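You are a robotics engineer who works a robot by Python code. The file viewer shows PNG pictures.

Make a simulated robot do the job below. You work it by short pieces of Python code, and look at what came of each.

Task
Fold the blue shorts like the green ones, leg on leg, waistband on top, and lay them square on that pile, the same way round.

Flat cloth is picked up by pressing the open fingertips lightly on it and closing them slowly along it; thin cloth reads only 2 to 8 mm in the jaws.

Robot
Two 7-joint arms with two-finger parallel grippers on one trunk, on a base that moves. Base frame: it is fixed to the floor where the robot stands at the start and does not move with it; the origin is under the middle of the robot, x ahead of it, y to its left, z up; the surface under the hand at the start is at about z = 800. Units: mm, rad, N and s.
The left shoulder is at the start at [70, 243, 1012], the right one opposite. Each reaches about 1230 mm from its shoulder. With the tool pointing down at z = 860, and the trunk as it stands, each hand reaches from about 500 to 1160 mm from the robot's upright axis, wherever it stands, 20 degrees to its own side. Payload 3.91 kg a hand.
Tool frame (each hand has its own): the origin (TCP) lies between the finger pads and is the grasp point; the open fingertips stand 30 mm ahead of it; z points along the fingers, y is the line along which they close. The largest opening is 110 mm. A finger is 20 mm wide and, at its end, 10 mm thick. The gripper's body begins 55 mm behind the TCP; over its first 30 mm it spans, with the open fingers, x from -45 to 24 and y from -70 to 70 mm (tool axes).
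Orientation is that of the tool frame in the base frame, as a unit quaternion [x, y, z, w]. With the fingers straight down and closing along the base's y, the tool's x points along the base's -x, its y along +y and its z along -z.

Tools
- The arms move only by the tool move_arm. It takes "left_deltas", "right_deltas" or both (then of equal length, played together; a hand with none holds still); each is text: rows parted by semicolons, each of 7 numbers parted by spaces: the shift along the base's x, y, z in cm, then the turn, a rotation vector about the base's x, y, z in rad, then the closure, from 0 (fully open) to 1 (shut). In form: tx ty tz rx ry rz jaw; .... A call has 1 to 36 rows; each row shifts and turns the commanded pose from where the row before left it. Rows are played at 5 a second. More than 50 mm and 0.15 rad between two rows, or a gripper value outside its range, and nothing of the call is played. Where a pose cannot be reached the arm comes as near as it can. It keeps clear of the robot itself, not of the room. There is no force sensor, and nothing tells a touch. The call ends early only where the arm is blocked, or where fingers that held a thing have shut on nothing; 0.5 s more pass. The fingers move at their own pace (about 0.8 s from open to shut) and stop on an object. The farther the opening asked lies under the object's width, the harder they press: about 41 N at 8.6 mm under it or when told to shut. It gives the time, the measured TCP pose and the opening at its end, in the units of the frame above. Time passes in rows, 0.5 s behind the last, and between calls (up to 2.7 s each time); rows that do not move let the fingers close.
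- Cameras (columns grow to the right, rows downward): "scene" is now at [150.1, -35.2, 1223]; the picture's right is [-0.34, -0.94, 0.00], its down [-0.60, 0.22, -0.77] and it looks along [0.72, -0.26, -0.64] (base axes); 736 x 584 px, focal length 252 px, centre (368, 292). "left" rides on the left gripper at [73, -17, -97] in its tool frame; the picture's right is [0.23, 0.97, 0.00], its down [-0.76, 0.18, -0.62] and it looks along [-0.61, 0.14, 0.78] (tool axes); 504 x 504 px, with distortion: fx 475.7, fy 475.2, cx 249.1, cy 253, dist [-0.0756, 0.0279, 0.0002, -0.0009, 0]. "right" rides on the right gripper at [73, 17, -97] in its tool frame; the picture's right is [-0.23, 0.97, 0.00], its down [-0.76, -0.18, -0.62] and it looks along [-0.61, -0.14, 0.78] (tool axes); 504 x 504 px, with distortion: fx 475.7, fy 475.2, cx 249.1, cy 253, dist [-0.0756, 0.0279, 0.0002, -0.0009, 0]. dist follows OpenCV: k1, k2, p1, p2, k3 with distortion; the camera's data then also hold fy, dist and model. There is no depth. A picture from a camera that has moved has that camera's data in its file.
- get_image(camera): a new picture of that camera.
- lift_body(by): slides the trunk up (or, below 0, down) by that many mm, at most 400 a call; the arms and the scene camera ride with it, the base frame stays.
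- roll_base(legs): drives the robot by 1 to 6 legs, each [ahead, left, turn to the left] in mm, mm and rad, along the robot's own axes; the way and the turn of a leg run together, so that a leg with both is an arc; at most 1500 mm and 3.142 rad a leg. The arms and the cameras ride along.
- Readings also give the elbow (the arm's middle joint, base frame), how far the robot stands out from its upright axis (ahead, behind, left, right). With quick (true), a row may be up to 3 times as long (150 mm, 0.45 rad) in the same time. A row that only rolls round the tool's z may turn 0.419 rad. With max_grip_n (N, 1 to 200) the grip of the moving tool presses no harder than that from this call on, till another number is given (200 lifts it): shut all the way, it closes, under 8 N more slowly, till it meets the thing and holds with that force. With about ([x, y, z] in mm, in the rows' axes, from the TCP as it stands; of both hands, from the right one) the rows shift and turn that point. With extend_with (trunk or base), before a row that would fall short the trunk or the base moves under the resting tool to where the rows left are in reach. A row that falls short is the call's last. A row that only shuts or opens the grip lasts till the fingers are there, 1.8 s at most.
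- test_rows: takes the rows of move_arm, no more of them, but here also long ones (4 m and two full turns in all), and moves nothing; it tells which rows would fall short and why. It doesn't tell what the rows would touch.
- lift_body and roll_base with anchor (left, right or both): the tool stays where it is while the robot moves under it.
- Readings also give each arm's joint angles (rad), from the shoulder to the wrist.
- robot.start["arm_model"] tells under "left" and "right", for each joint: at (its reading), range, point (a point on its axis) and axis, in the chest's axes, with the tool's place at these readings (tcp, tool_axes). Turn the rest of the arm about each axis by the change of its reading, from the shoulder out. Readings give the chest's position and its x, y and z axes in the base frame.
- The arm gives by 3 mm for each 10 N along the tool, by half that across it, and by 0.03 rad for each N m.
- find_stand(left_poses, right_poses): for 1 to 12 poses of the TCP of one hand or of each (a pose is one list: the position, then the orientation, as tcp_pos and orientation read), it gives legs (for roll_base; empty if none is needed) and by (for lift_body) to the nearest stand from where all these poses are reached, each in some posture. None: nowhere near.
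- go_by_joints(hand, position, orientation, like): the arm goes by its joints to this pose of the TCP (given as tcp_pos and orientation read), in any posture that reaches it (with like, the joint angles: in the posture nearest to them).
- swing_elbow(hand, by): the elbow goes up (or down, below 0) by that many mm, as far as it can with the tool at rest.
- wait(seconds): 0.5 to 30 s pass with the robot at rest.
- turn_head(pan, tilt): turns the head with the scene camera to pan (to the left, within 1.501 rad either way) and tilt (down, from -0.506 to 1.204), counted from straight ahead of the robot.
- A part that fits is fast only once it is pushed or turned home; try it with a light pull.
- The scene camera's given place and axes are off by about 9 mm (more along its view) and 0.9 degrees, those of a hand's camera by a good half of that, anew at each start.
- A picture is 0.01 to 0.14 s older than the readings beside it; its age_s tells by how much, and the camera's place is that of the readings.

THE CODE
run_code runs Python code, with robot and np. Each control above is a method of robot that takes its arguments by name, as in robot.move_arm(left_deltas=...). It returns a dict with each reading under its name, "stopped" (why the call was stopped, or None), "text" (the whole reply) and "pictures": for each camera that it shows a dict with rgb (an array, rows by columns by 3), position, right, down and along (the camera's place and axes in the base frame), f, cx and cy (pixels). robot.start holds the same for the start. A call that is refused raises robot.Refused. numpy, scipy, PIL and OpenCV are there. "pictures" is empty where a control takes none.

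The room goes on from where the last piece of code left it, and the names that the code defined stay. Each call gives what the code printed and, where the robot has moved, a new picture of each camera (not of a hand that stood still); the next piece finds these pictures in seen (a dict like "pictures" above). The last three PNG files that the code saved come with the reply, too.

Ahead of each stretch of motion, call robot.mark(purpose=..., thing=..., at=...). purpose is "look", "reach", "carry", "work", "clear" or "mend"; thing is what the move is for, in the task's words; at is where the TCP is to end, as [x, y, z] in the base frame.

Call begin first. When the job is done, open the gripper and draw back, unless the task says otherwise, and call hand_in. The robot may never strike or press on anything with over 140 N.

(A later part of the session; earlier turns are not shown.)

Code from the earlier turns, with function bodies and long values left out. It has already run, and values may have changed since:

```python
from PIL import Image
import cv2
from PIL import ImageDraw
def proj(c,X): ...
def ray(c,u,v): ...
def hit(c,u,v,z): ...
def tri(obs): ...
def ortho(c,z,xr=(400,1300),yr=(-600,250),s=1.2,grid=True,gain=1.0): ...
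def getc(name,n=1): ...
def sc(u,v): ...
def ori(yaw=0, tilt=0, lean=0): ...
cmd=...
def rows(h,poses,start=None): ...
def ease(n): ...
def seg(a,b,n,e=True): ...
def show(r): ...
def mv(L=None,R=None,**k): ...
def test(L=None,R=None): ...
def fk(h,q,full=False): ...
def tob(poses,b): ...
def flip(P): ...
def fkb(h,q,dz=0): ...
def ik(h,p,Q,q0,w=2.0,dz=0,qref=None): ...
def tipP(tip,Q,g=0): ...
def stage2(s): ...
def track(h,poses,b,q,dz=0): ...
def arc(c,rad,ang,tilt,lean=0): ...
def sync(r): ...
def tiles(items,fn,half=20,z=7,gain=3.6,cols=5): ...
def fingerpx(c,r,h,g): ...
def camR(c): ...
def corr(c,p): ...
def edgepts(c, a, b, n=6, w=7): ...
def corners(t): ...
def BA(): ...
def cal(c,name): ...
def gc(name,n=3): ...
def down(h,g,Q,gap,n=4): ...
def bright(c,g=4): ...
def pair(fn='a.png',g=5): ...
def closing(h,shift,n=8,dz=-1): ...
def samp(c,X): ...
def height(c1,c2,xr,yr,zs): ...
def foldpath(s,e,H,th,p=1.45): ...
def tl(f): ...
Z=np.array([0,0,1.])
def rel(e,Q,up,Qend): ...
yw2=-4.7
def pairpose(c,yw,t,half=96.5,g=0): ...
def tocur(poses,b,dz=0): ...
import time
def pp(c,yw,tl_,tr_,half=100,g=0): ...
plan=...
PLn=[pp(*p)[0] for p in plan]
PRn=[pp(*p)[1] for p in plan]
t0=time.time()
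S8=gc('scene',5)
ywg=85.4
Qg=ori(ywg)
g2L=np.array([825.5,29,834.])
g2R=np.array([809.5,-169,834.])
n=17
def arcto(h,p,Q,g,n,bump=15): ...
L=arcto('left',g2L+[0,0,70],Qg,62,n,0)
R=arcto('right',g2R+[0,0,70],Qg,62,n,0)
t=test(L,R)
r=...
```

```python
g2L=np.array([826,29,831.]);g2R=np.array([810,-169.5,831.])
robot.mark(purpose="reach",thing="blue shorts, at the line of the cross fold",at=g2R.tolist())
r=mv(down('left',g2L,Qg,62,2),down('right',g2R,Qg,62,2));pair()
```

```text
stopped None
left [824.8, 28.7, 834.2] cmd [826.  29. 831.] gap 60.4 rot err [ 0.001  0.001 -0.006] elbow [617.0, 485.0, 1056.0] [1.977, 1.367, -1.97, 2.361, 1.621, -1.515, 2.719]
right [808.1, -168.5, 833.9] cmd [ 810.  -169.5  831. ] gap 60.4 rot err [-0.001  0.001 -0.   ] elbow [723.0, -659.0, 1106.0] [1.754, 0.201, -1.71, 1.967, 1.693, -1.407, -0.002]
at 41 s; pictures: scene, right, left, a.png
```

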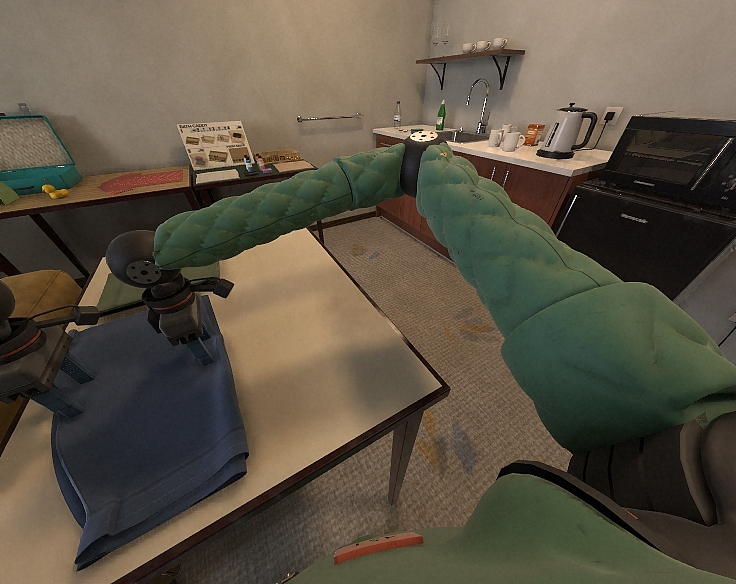

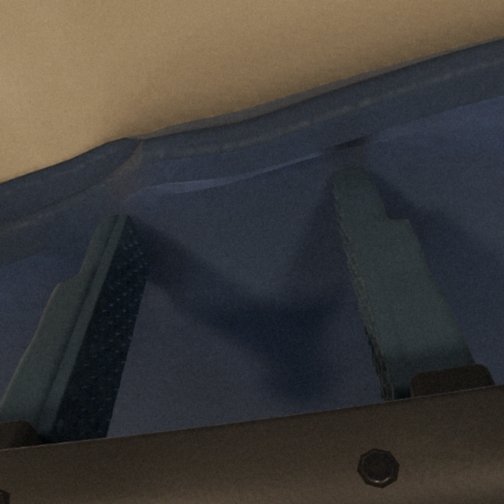

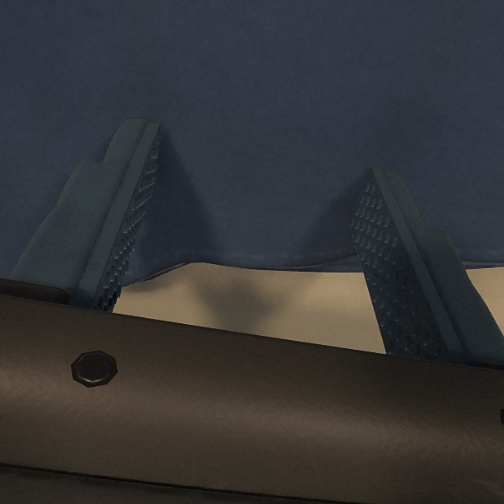

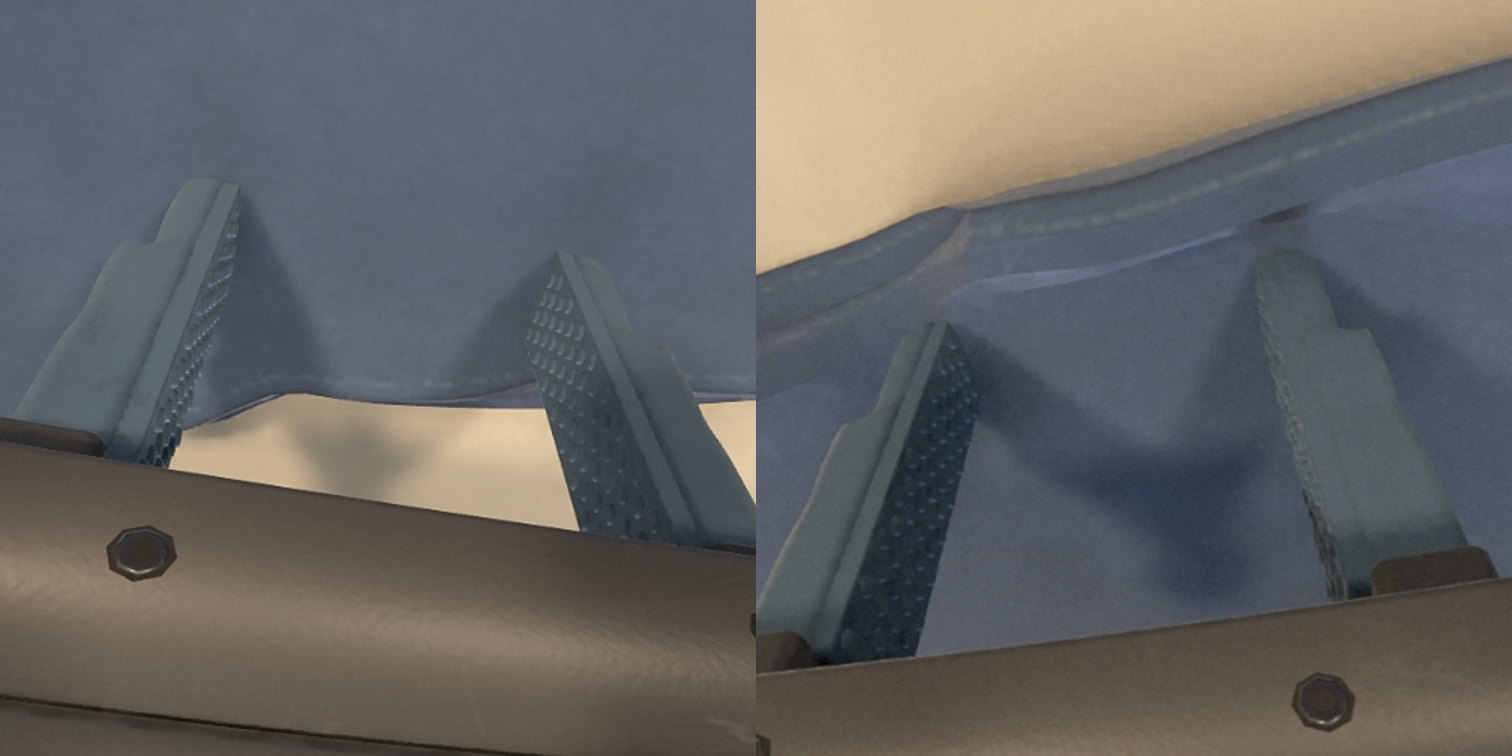

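```python
def closing2(h,n=11):
    p,Q,g=cmd[h]; o=[[p+[0,0,-0.6*i/n],Q,g*(1-i/n)] for i in range(1,n+1)]; return o+[o[-1]]*2
r=mv(closing2('left'),closing2('right'));pair();S10=gc('scene',4)
ortho(S10,812,xr=(480,1150),yr=(-300,180),s=1.6,gain=1.6).save('b.png')
```

```text
stopped None
left [824.7, 28.3, 834.1] cmd [826.   29.  830.4] gap 7.9 rot err [ 0.001  0.001 -0.002] elbow [617.0, 484.0, 1055.0] [1.974, 1.365, -1.967, 2.36, 1.621, -1.515, 2.721]
right [808.4, -168.3, 834.7] cmd [ 810.  -169.5  830.4] gap 7.9 rot err [ 0.001 -0.001  0.005] elbow [723.0, -659.0, 1105.0] [1.752, 0.201, -1.709, 1.965, 1.691, -1.407, -0.007]
at 44 s; pictures: scene, right, left, a.png, b.png
```

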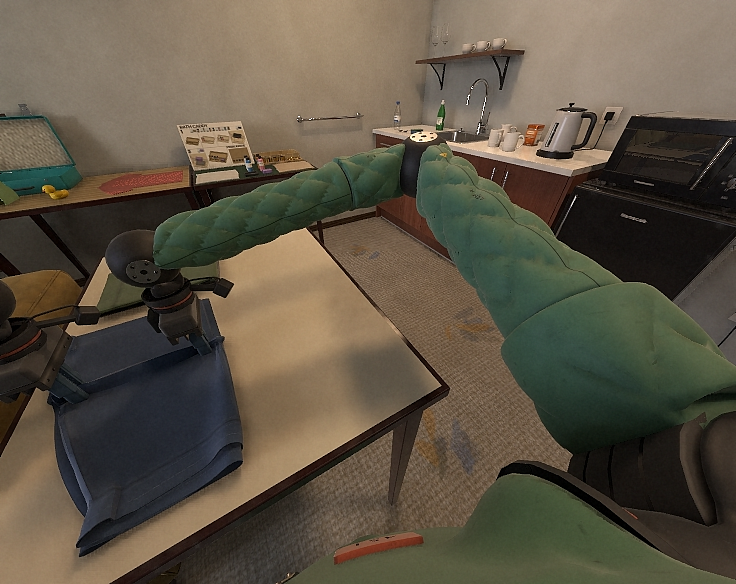

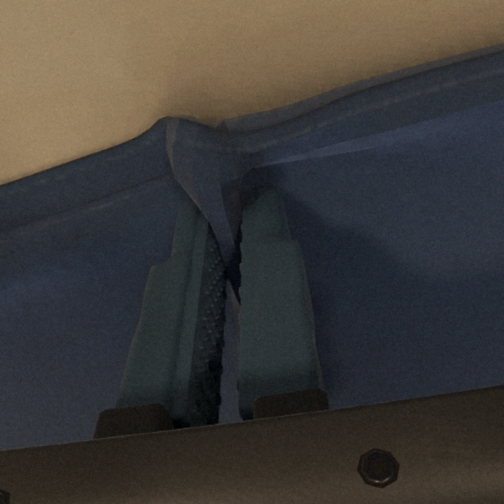

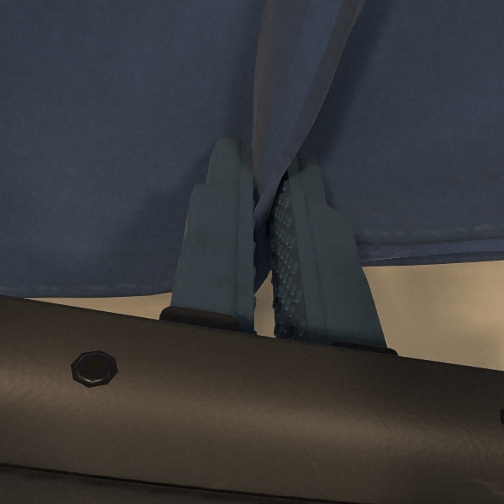

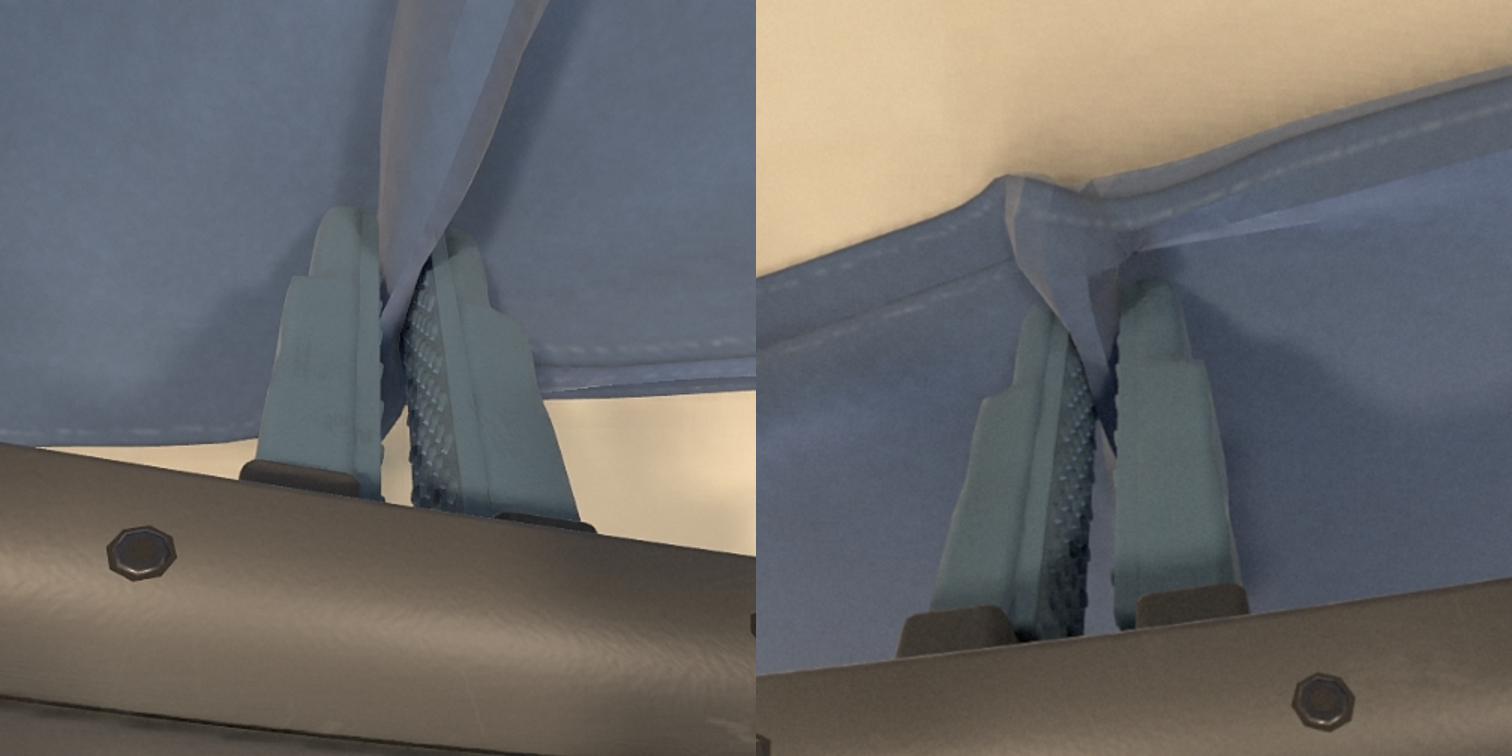

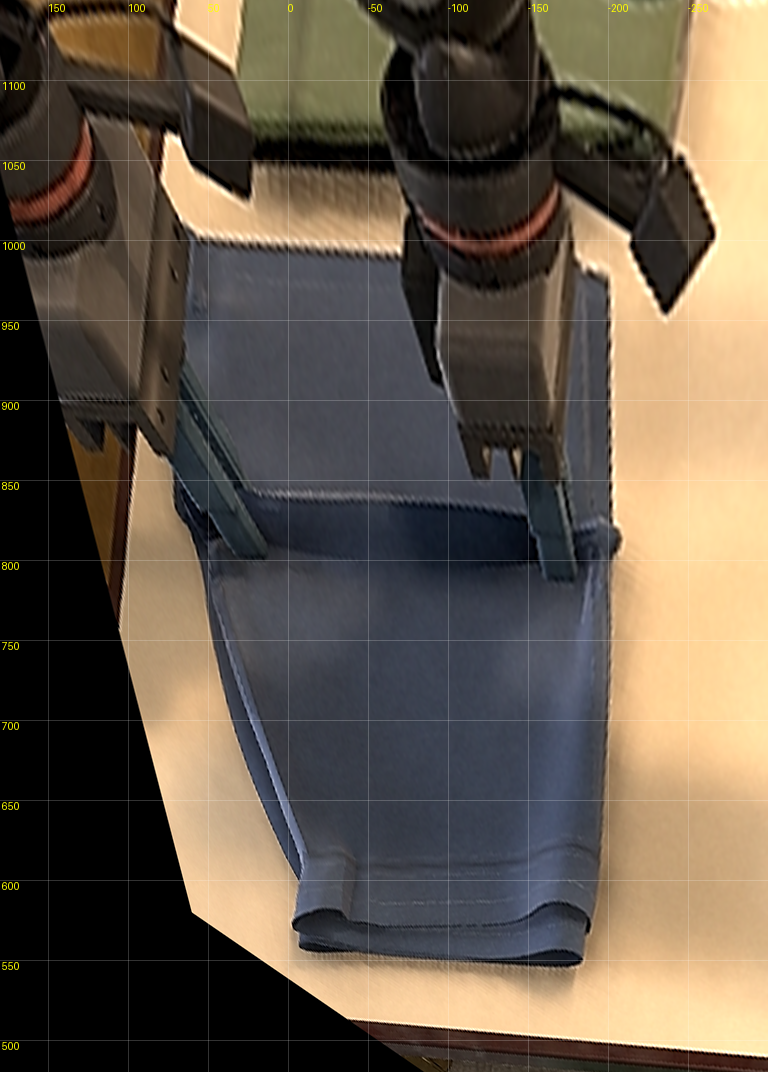

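```python
c0=(cmd['left'][0]+cmd['right'][0])/2-[0,0,30];half=np.linalg.norm(cmd['left'][0]-cmd['right'][0])/2;print(c0,half)
def path(keys,n,e=True):
    # keys: (x,y,z,yaw,tiltL,tiltR,gap); smooth curve through them
    from scipy.interpolate import PchipInterpolator
    K=np.array(keys,float);d=np.linalg.norm(np.diff(K[:,:3],axis=0),axis=1)+4*np.abs(np.diff(K[:,3]))+1e-3
    s=np.r_[0,np.cumsum(d)];f=PchipInterpolator(s/s[-1],K)
    o=[pp(k[:3],k[3],k[4],k[5],half,k[6]) for k in f(ease(n) if e else np.arange(1,n+1)/n)]
    return [a for a,b in o],[b for a,b in o]
k0=(*c0,85.4,0,0,0);k1=(825,-68,1092,85.4,0,0,0)
L,R=path([k0,k1],13)
L2_,R2_=path([k1,(920,-45,1105,62,2,8,0),(1030,-10,1108,36,6,18,0),(1125,22,1105,10,12,30,0),(1182,35,1095,yw2,15,35,0)],18)
t=test(L+L2_,R+R2_)
if 'every row' in t['text']:
    robot.mark(purpose="work",thing="fold the blue shorts across, waist half against the legs",at=R[-1][0].round().tolist())
    r=mv(L,R);pair()
```

```text
[818.   -70.25 800.4 ] 99.5718961354056
every row is in reach
stopped None
left [832.0, 31.0, 1122.1] cmd [ 833.    31.3 1122. ] gap 7.9 rot err [ 0.     0.003 -0.002] elbow [632.0, 458.0, 1144.0] [2.29, 1.246, -1.71, 2.15, 2.065, -1.89, 2.714]
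right [814.9, -166.3, 1122.1] cmd [ 817.  -167.3 1122. ] gap 7.6 rot err [0.    0.    0.005] elbow [677.0, -648.0, 1248.0] [2.018, 0.202, -1.445, 1.784, 2.039, -1.672, -0.117]
at 48 s; pictures: scene, right, left, a.png
```

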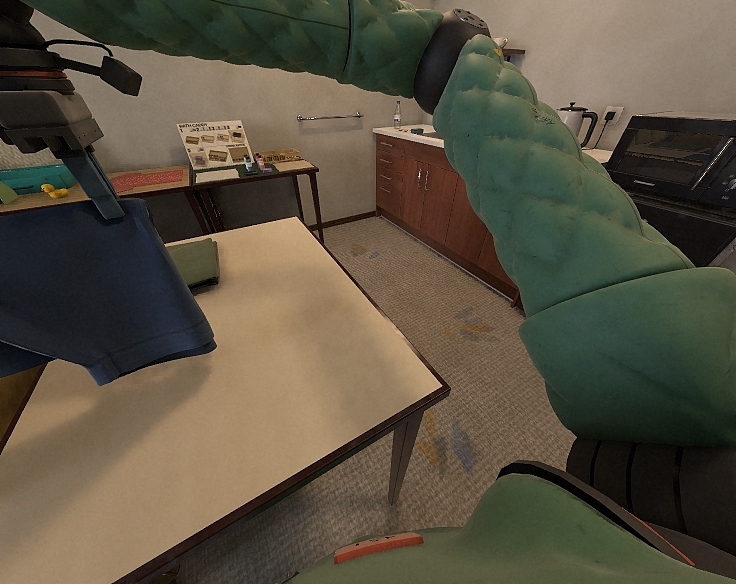

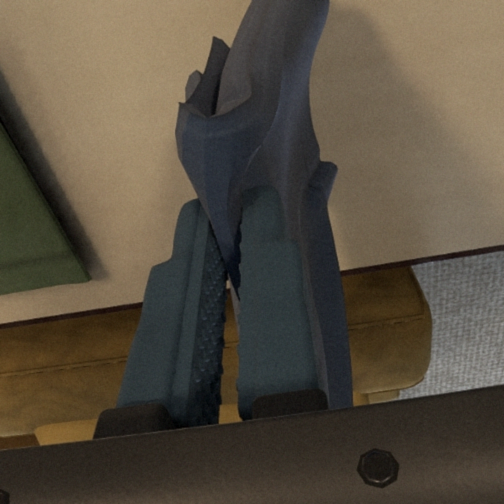

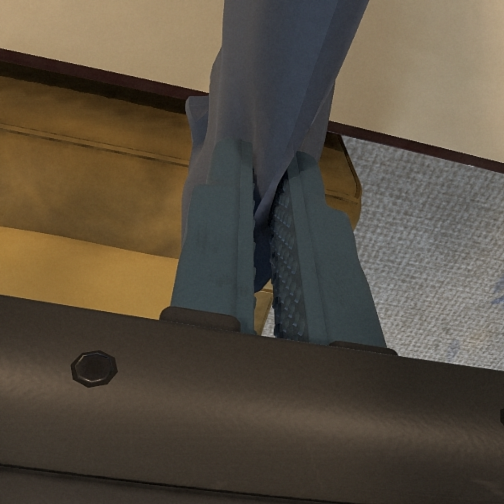

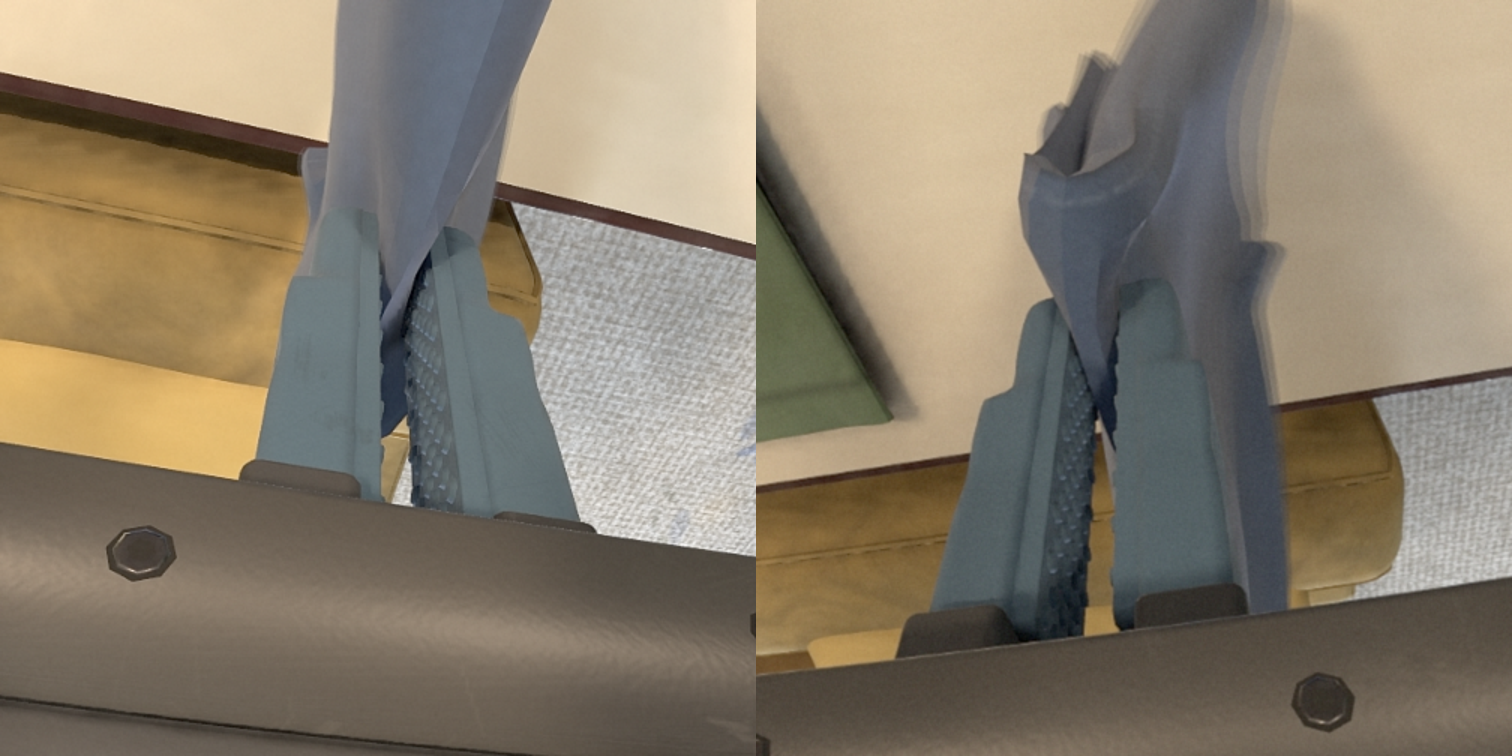

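```python
def vortho(c,o,u,ur=(-220,220),zr=(780,1180),s=2.2,gain=1.8):
    A,Zz=np.meshgrid(np.arange(ur[0],ur[1],1/s),np.arange(zr[1],zr[0],-1/s))
    X=np.array([o[0],o[1],0])+A[...,None]*np.array(u)+Zz[...,None]*Z
    uv=proj(c,X).astype(np.float32);im=cv2.remap(np.asarray(c['rgb'],np.float32),uv[...,0],uv[...,1],cv2.INTER_CUBIC)
    im=Image.fromarray(np.clip(im*gain,0,255).astype(np.uint8));d=ImageDraw.Draw(im,'RGBA')
    for z in range(int(np.ceil(zr[0]/50)*50),zr[1],50): d.line([(0,(zr[1]-z)*s),(im.width,(zr[1]-z)*s)],fill=(255,255,255,50));d.text((2,(zr[1]-z)*s),str(z),fill='yellow')
    for a in range(int(np.ceil(ur[0]/50)*50),ur[1],50): d.line([((a-ur[0])*s,0),((a-ur[0])*s,im.height)],fill=(255,255,255,50));d.text(((a-ur[0])*s,2),str(a),fill='yellow')
    return im
r11=r;S11=gc('scene',1);R11=gc('right',1);L11=gc('left',1)
Ug=np.array([np.cos(np.radians(85.4)),np.sin(np.radians(85.4)),0])
vortho(S11,(815,-67),-Ug).save('a.png')
bright(S11,4.5).crop((0,170,260,410)).resize((1040,960),Image.BICUBIC).save('b.png')
o=Image.new('RGB',(1512,756));o.paste(bright(L11,5).resize((756,756)),(0,0));o.paste(bright(R11,5).resize((756,756)),(756,0));o.save('c.png')
```

```text
at 50 s; pictures: a.png, b.png, c.png
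```

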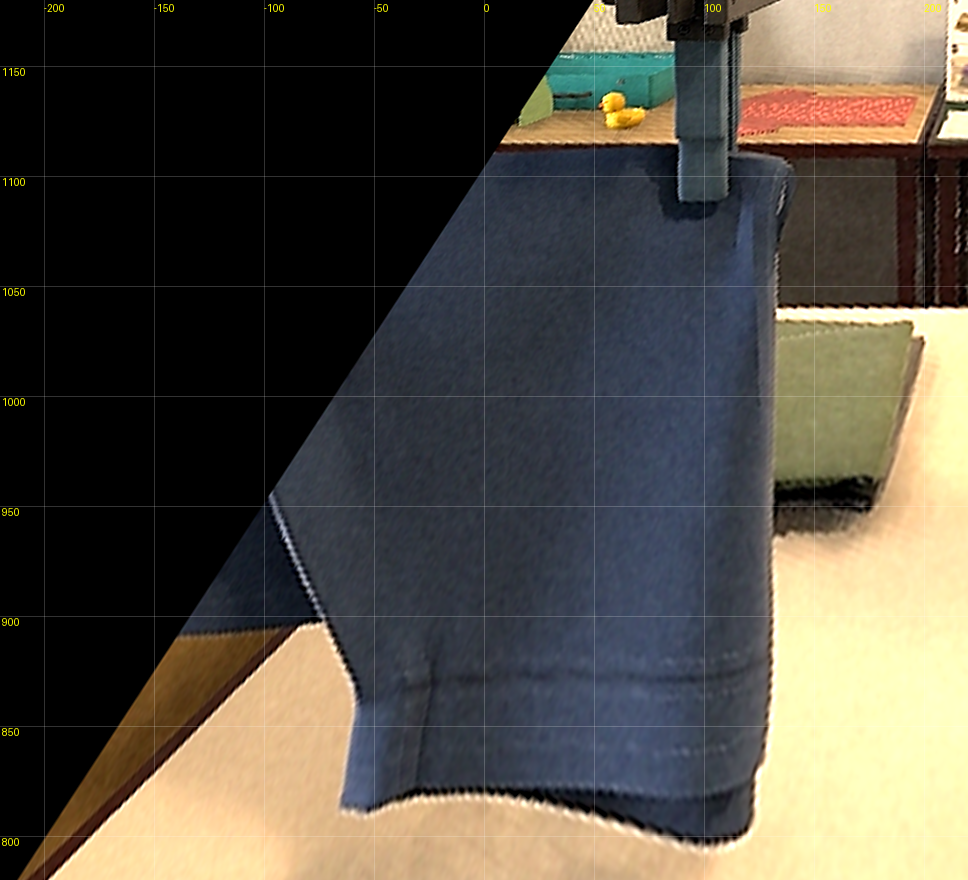

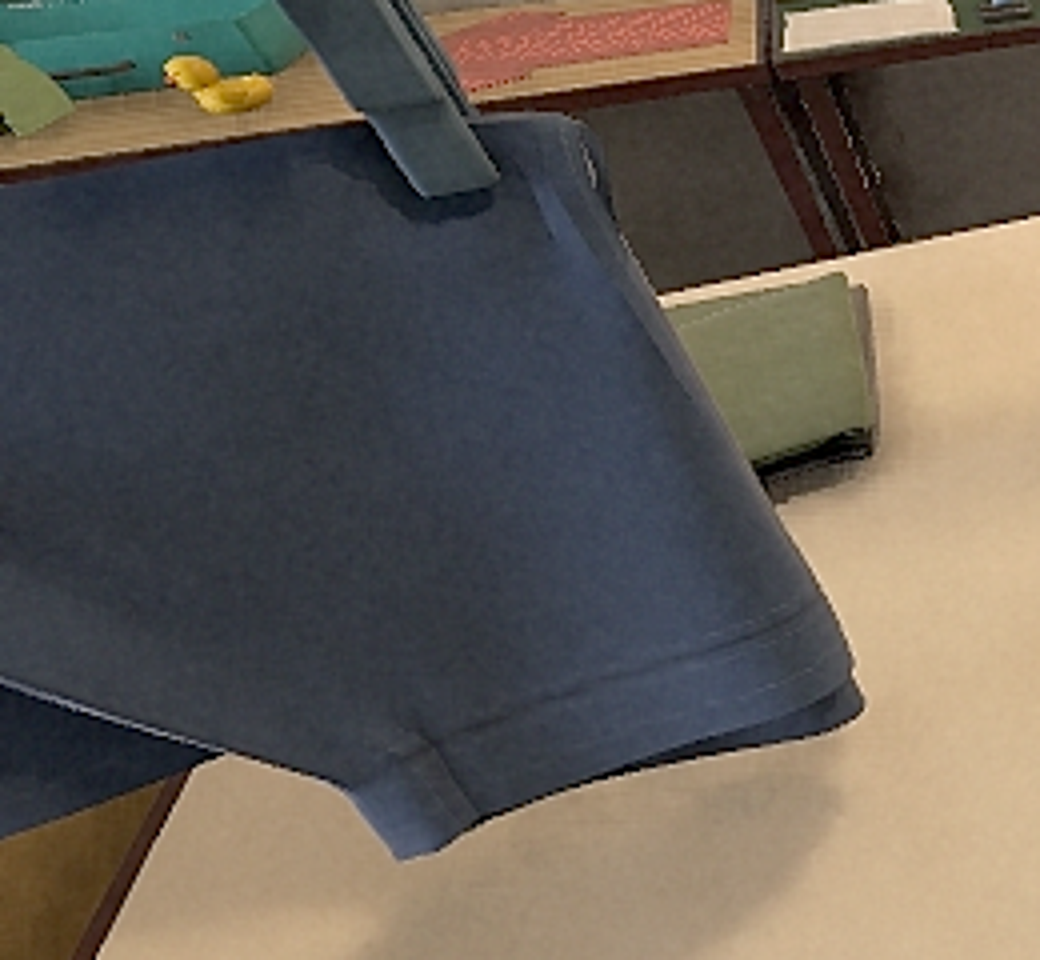

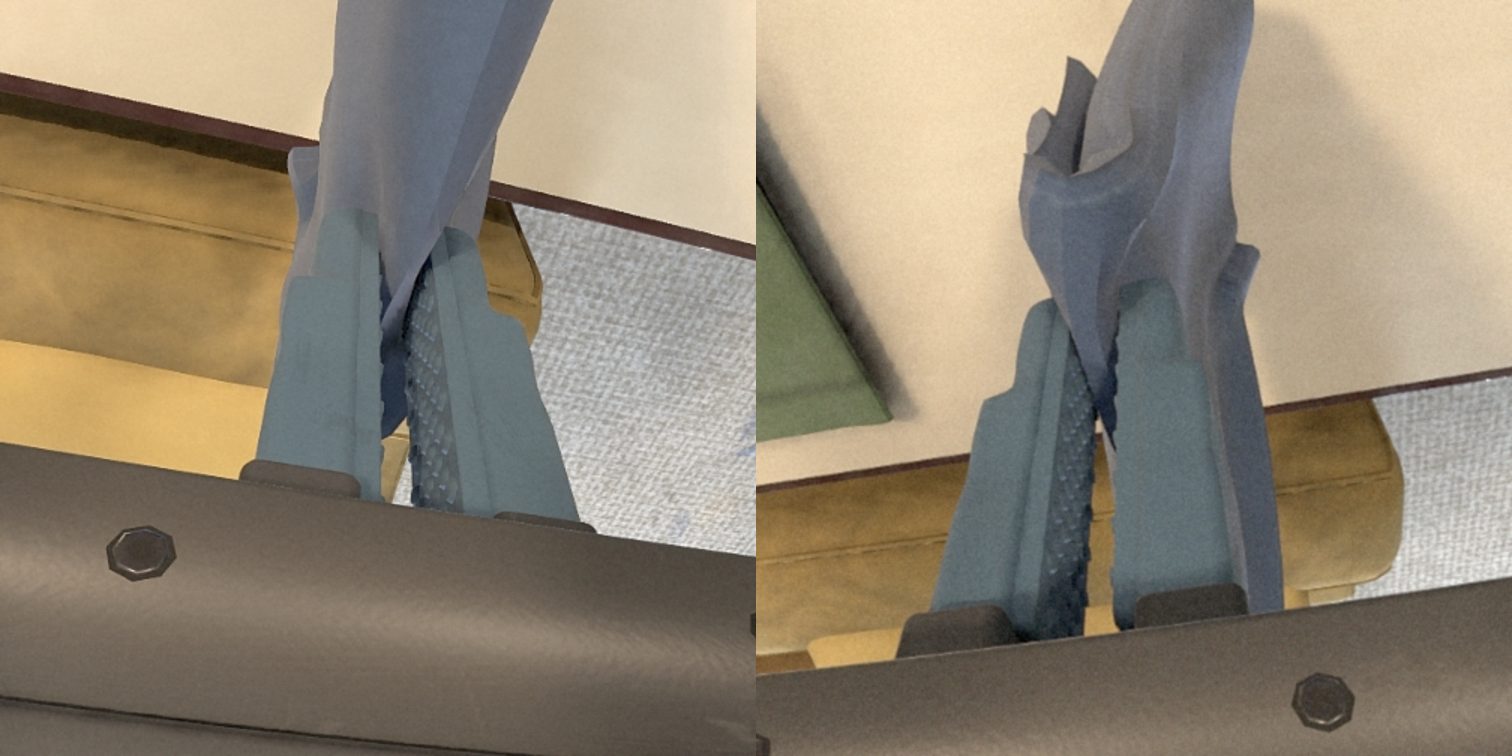

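```python
print(tri([(R11,336,165),(S11,100,384.5)]))
yw2=-4.4
Up=np.array([-np.sin(np.radians(yw2)),np.cos(np.radians(yw2)),0]);Vp=np.array([Up[1],-Up[0],0])
cE=np.array([1173,-236,0.])
def key(u,z,a,b,g=0): return (*(cE+Up*u+Z*z),yw2,a,b,g)
kC=key(252,1108,18,32)
L,R=path([k1,(920,-48,1112,62,2,8,0),(1030,-18,1120,36,7,17,0),(1125,5,1118,10,13,28,0),kC],22)
lay=[kC,key(240,1075,22,36),key(195,1016,30,43),key(100,930,42,52),key(0,841,48,57)]
La,Ra=path(lay,12)
t=test(L+La,R+Ra)
if 'every row' in t['text']:
    robot.mark(purpose="carry",thing="folded blue shorts to the pile",at=Ra[-1][0].round().tolist())
    r=mv(L,R)
```

```text
(array([771.54612843, -35.53327147, 852.18433694]), [array([2.4, 7.7]), array([ 6.1, -1. ])])
every row is in reach
stopped None
left [1290.6, -1.6, 1136.5] cmd [1290.9   -1.6 1136.5] gap 6.9 rot err [-0.001  0.002  0.002] elbow [827.0, 150.0, 1234.0] [2.086, 0.546, -2.012, 0.867, 1.698, -1.854, 0.375]
right [1090.5, 6.9, 1133.6] cmd [1091.8    7.  1133.4] gap 6.9 rot err [-0.001 -0.003  0.001] elbow [731.0, -456.0, 1215.0] [1.969, -0.168, -1.587, 0.956, 2.251, -1.257, 0.941]
at 57 s; pictures: scene, right, left
```

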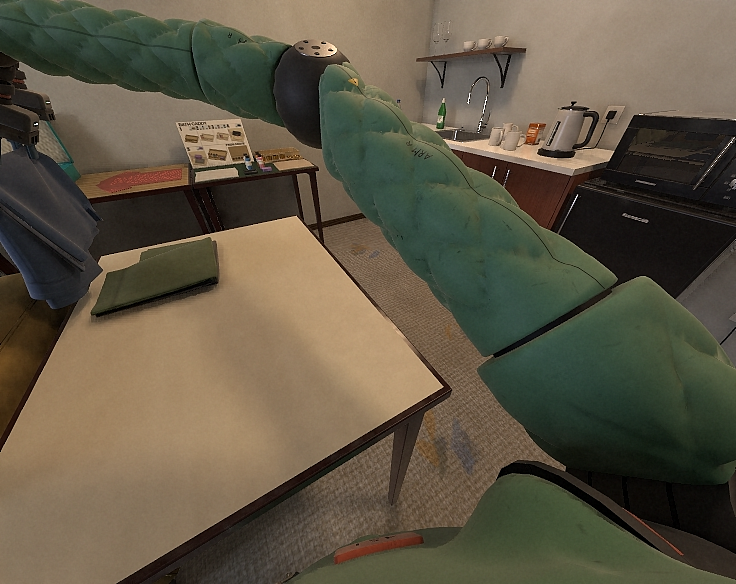

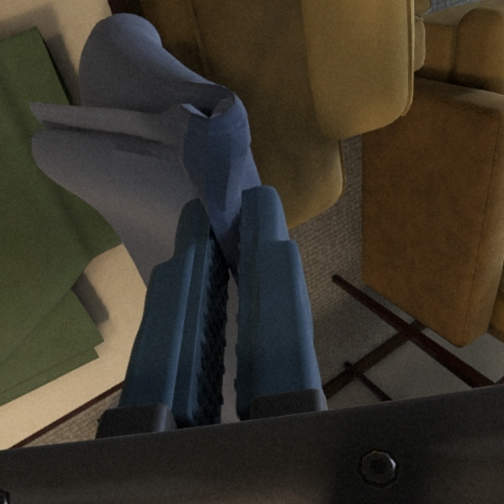

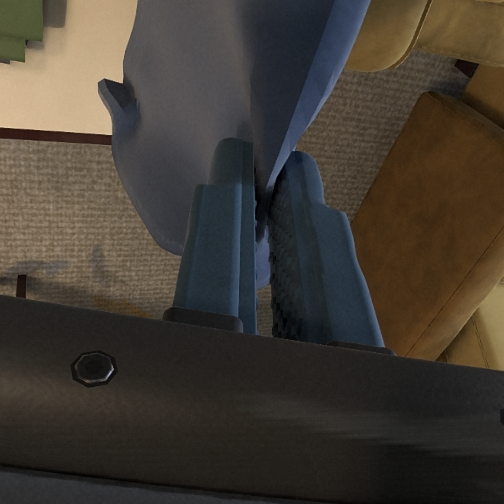

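```python
r12=r;S12=gc('scene',1);R12=gc('right',1);L12=gc('left',1)
S12b=gc('scene',4);R12b=gc('right',4)
bright(S12b,5).crop((0,120,240,340)).resize((1200,1100),Image.BICUBIC).save('a.png')
bright(R12b,5.5).crop((0,0,330,300)).resize((1155,1050),Image.BICUBIC).save('b.png')
bright(S12,5).crop((0,120,240,340)).resize((720,660),Image.BICUBIC).save('c.png')
print(robot.get_image(camera='scene')['text'][:300])
```

```text
taken
at 57 s; pictures: a.png, b.png, c.png
```

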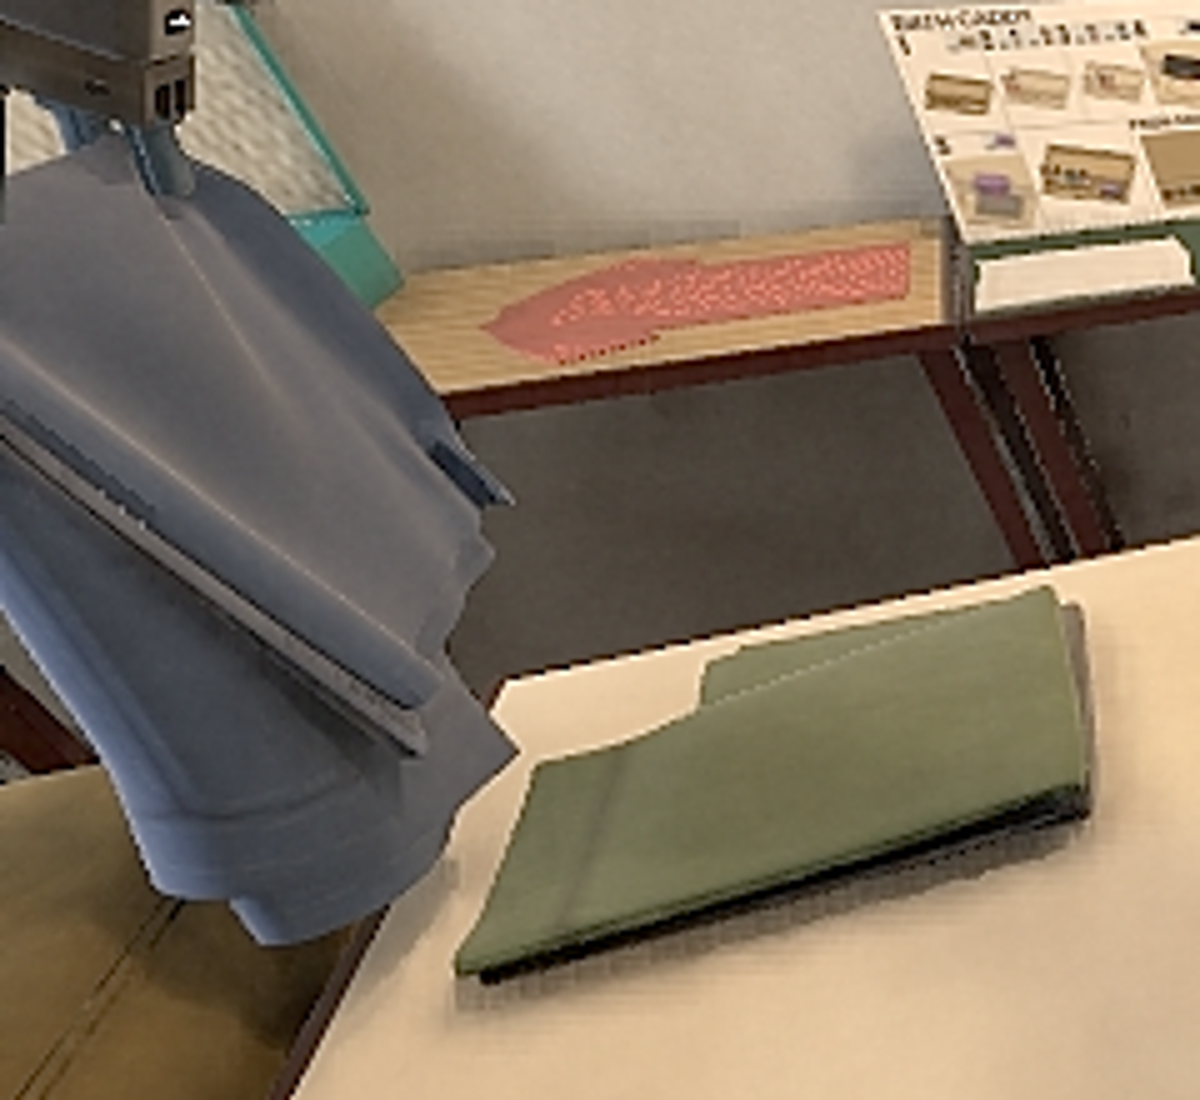

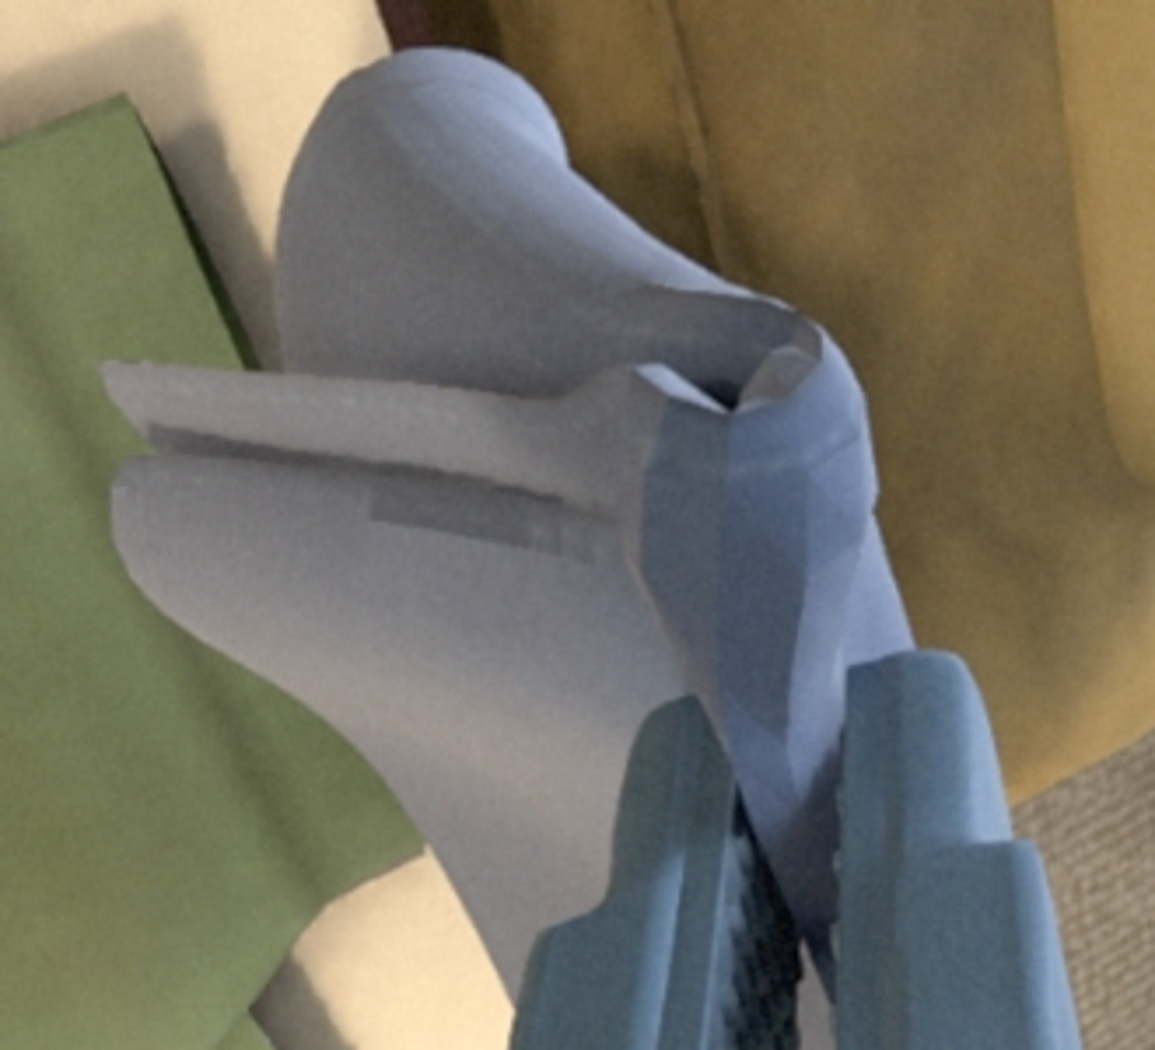

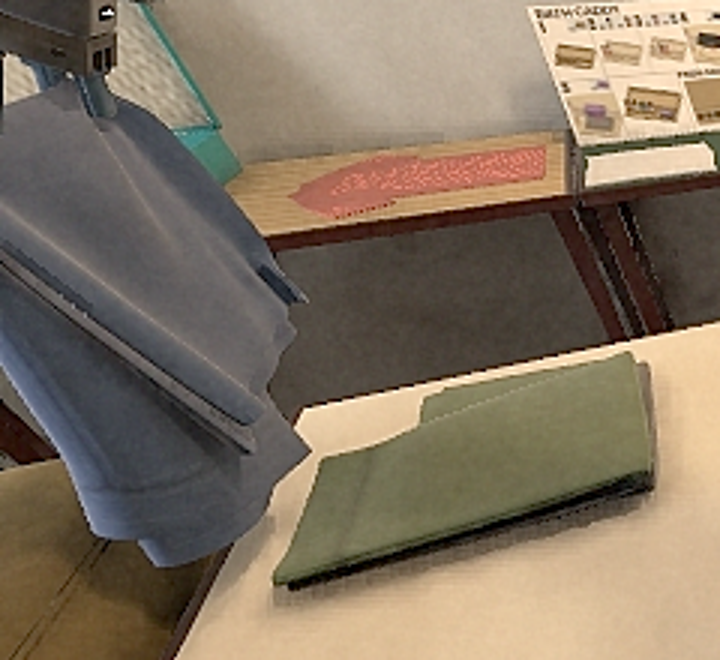

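```python
s5=lambda u,v:(u/5-.5,120+v/5-.5); r35=lambda u,v:(u/3.5-.5,v/3.5-.5)
print('inner hem 1',tri([(S12b,*s5(422,755)),(R12b,*r35(102,365))]))
print('inner hem 2',tri([(S12b,*s5(432,705)),(R12b,*r35(113,485))]))
print('waist inner',tri([(S12b,*s5(265,943)),(R12b,*r35(425,48))]))
print('waist inner b',tri([(S12b,*s5(400,895)),(R12b,*r35(290,170))]))
print('hem outer corner',tri([(S12b,*s5(513,502)),(L12,99,82)]))
print('green near left',tri([(S12b,*s5(457,970)),(R12b,*r35(125,94))]))
print('green far left',tri([(S12b,*s5(537,766)),(R12b,*r35(424,853))]))
for z in(835,850,865): print('waist far corner',z,hit(S12b,*s5(519,750),z).round(),'outer near',hit(S12b,*s5(165,893),z).round())
for p in[(1050,588),(1085,790)]: print('green right',hit(S12b,*s5(*p),821).round())
print(hit(L12,44,40,810),hit(R12b,103,341,815),hit(R12b,97,358,808))
ortho(S12b,821,xr=(950,1420),yr=(-320,150),s=2,gain=1.5).save('a.png')
ortho(R12b,821,xr=(950,1420),yr=(-320,150),s=2,gain=1.8).save('b.png')
```

```text
inner hem 1 (array([1080.27139049,   -5.11744503,  912.32265331]), [array([-0.5,  0.2]), array([-1. ,  1.1])])
inner hem 2 (array([1094.76585553,  -14.555171  ,  926.96593653]), [array([-0.7,  0.3]), array([-1.3,  1.6])])
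waist inner (array([1066.80518383,   81.45272975,  854.31858242]), [array([-3.4,  0.9]), array([-5. ,  4.7])])
waist inner b (array([1078.24208045,   42.72929314,  852.29486178]), [array([-4.9,  1.6]), array([-8. ,  7.9])])
hem outer corner (array([1331.13738852,  -27.91288791,  935.38313451]), [array([ 0.2, -0.1]), array([ 0.7, -0.2])])
green near left (array([1054.99088967,   30.55658255,  820.85168526]), [array([-0.8,  0.3]), array([-1.4,  1.5])])
green far left (array([1246.2631654 ,   10.0372394 ,  822.04167319]), [array([ 2. , -1.1]), array([ 3.2, -4.4])])
waist far corner 835 [1239.   15.  835.] outer near [1181.  142.  835.]
waist far corner 850 [1205.    4.  850.] outer near [1148.  126.  850.]
waist far corner 865 [1170.   -7.  865.] outer near [1116.  111.  865.]
green right [1315. -258.  821.]
green right [1042. -235.  821.]
[1346.60304818  -62.47575583  810.        ] [1343.33747453  -62.45199004  815.        ] [1364.45679873  -79.06949802  808.        ]
at 57 s; pictures: a.png, b.png
```

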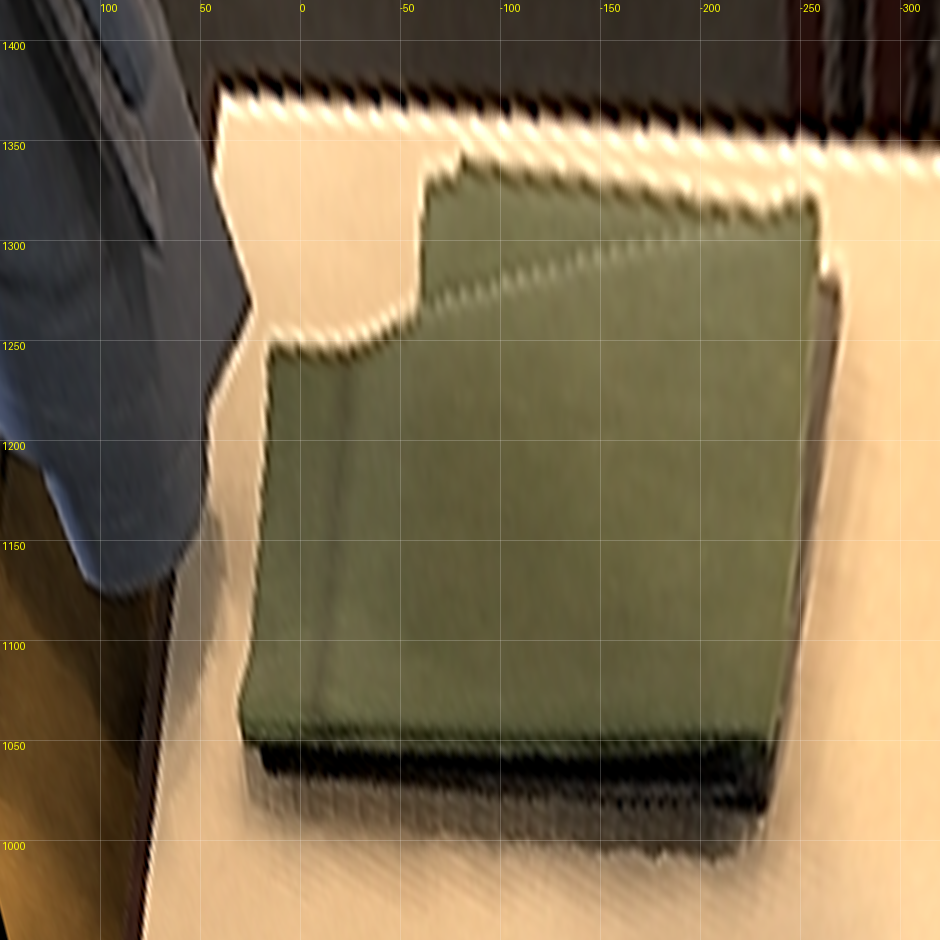

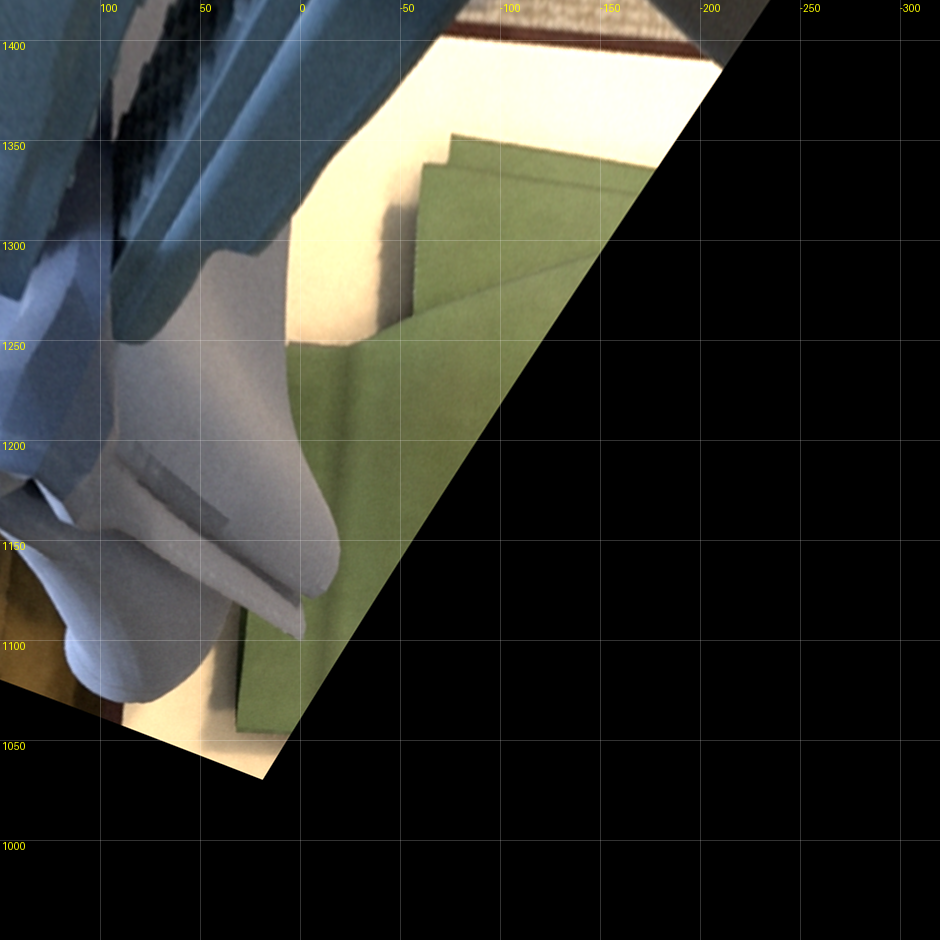

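```python
def keyy(u,z,dy,a,b,g=0): return (*(cE+Up*u+Z*z),yw2+dy,a,b,g)
def path2(keys,n,ts=None):
    from scipy.interpolate import PchipInterpolator
    K=np.array(keys,float);s=np.r_[0,np.cumsum(np.linalg.norm(np.diff(K[:,:3],axis=0),axis=1))];f=PchipInterpolator(s/s[-1],K)
    o=[pp(k[:3],k[3],k[4],k[5],half,k[6]) for k in f(ease(n) if ts is None else ts)]
    return [a for a,b in o],[b for a,b in o]
kM=keyy(160,980,1.5,38,47)
L,R=path2([kC,keyy(255,1078,6,24,35),keyy(232,1052,6,28,38),keyy(205,1015,4,33,43),kM],10)
La,Ra=path2([kM,keyy(80,910,0,44,53),keyy(0,843,0,48,57)],9)
t=test(L+La,R+Ra)
if 'every row' in t['text']:
    robot.mark(purpose="carry",thing="folded blue shorts onto the pile",at=Ra[-1][0].round().tolist())
    r=mv(L,R);r13=r;S13=gc('scene',4);R13=gc('right',3);L13=gc('left',3)
    bright(S13,5).crop((0,120,240,340)).resize((1200,1100),Image.BICUBIC).save('a.png')
    o=Image.new('RGB',(1512,756));o.paste(bright(L13,5).resize((756,756)),(0,0));o.paste(bright(R13,5).resize((756,756)),(756,0));o.save('b.png')
```

```text
every row is in reach
stopped None
left [1283.4, -100.1, 1003.5] cmd [1283.8 -100.  1003.6] gap 6.9 rot err [ 0.001 -0.001 -0.001] elbow [857.0, 76.0, 1197.0] [1.983, 0.412, -2.145, 0.983, 1.555, -1.855, 0.59]
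right [1083.1, -92.8, 1000.3] cmd [1084.7  -93.3 1000.5] gap 6.9 rot err [ 0.001 -0.003  0.001] elbow [740.0, -612.0, 1104.0] [1.742, 0.11, -1.571, 1.304, 2.227, -0.96, 0.84]
at 60 s; pictures: scene, right, left, a.png, b.png
```

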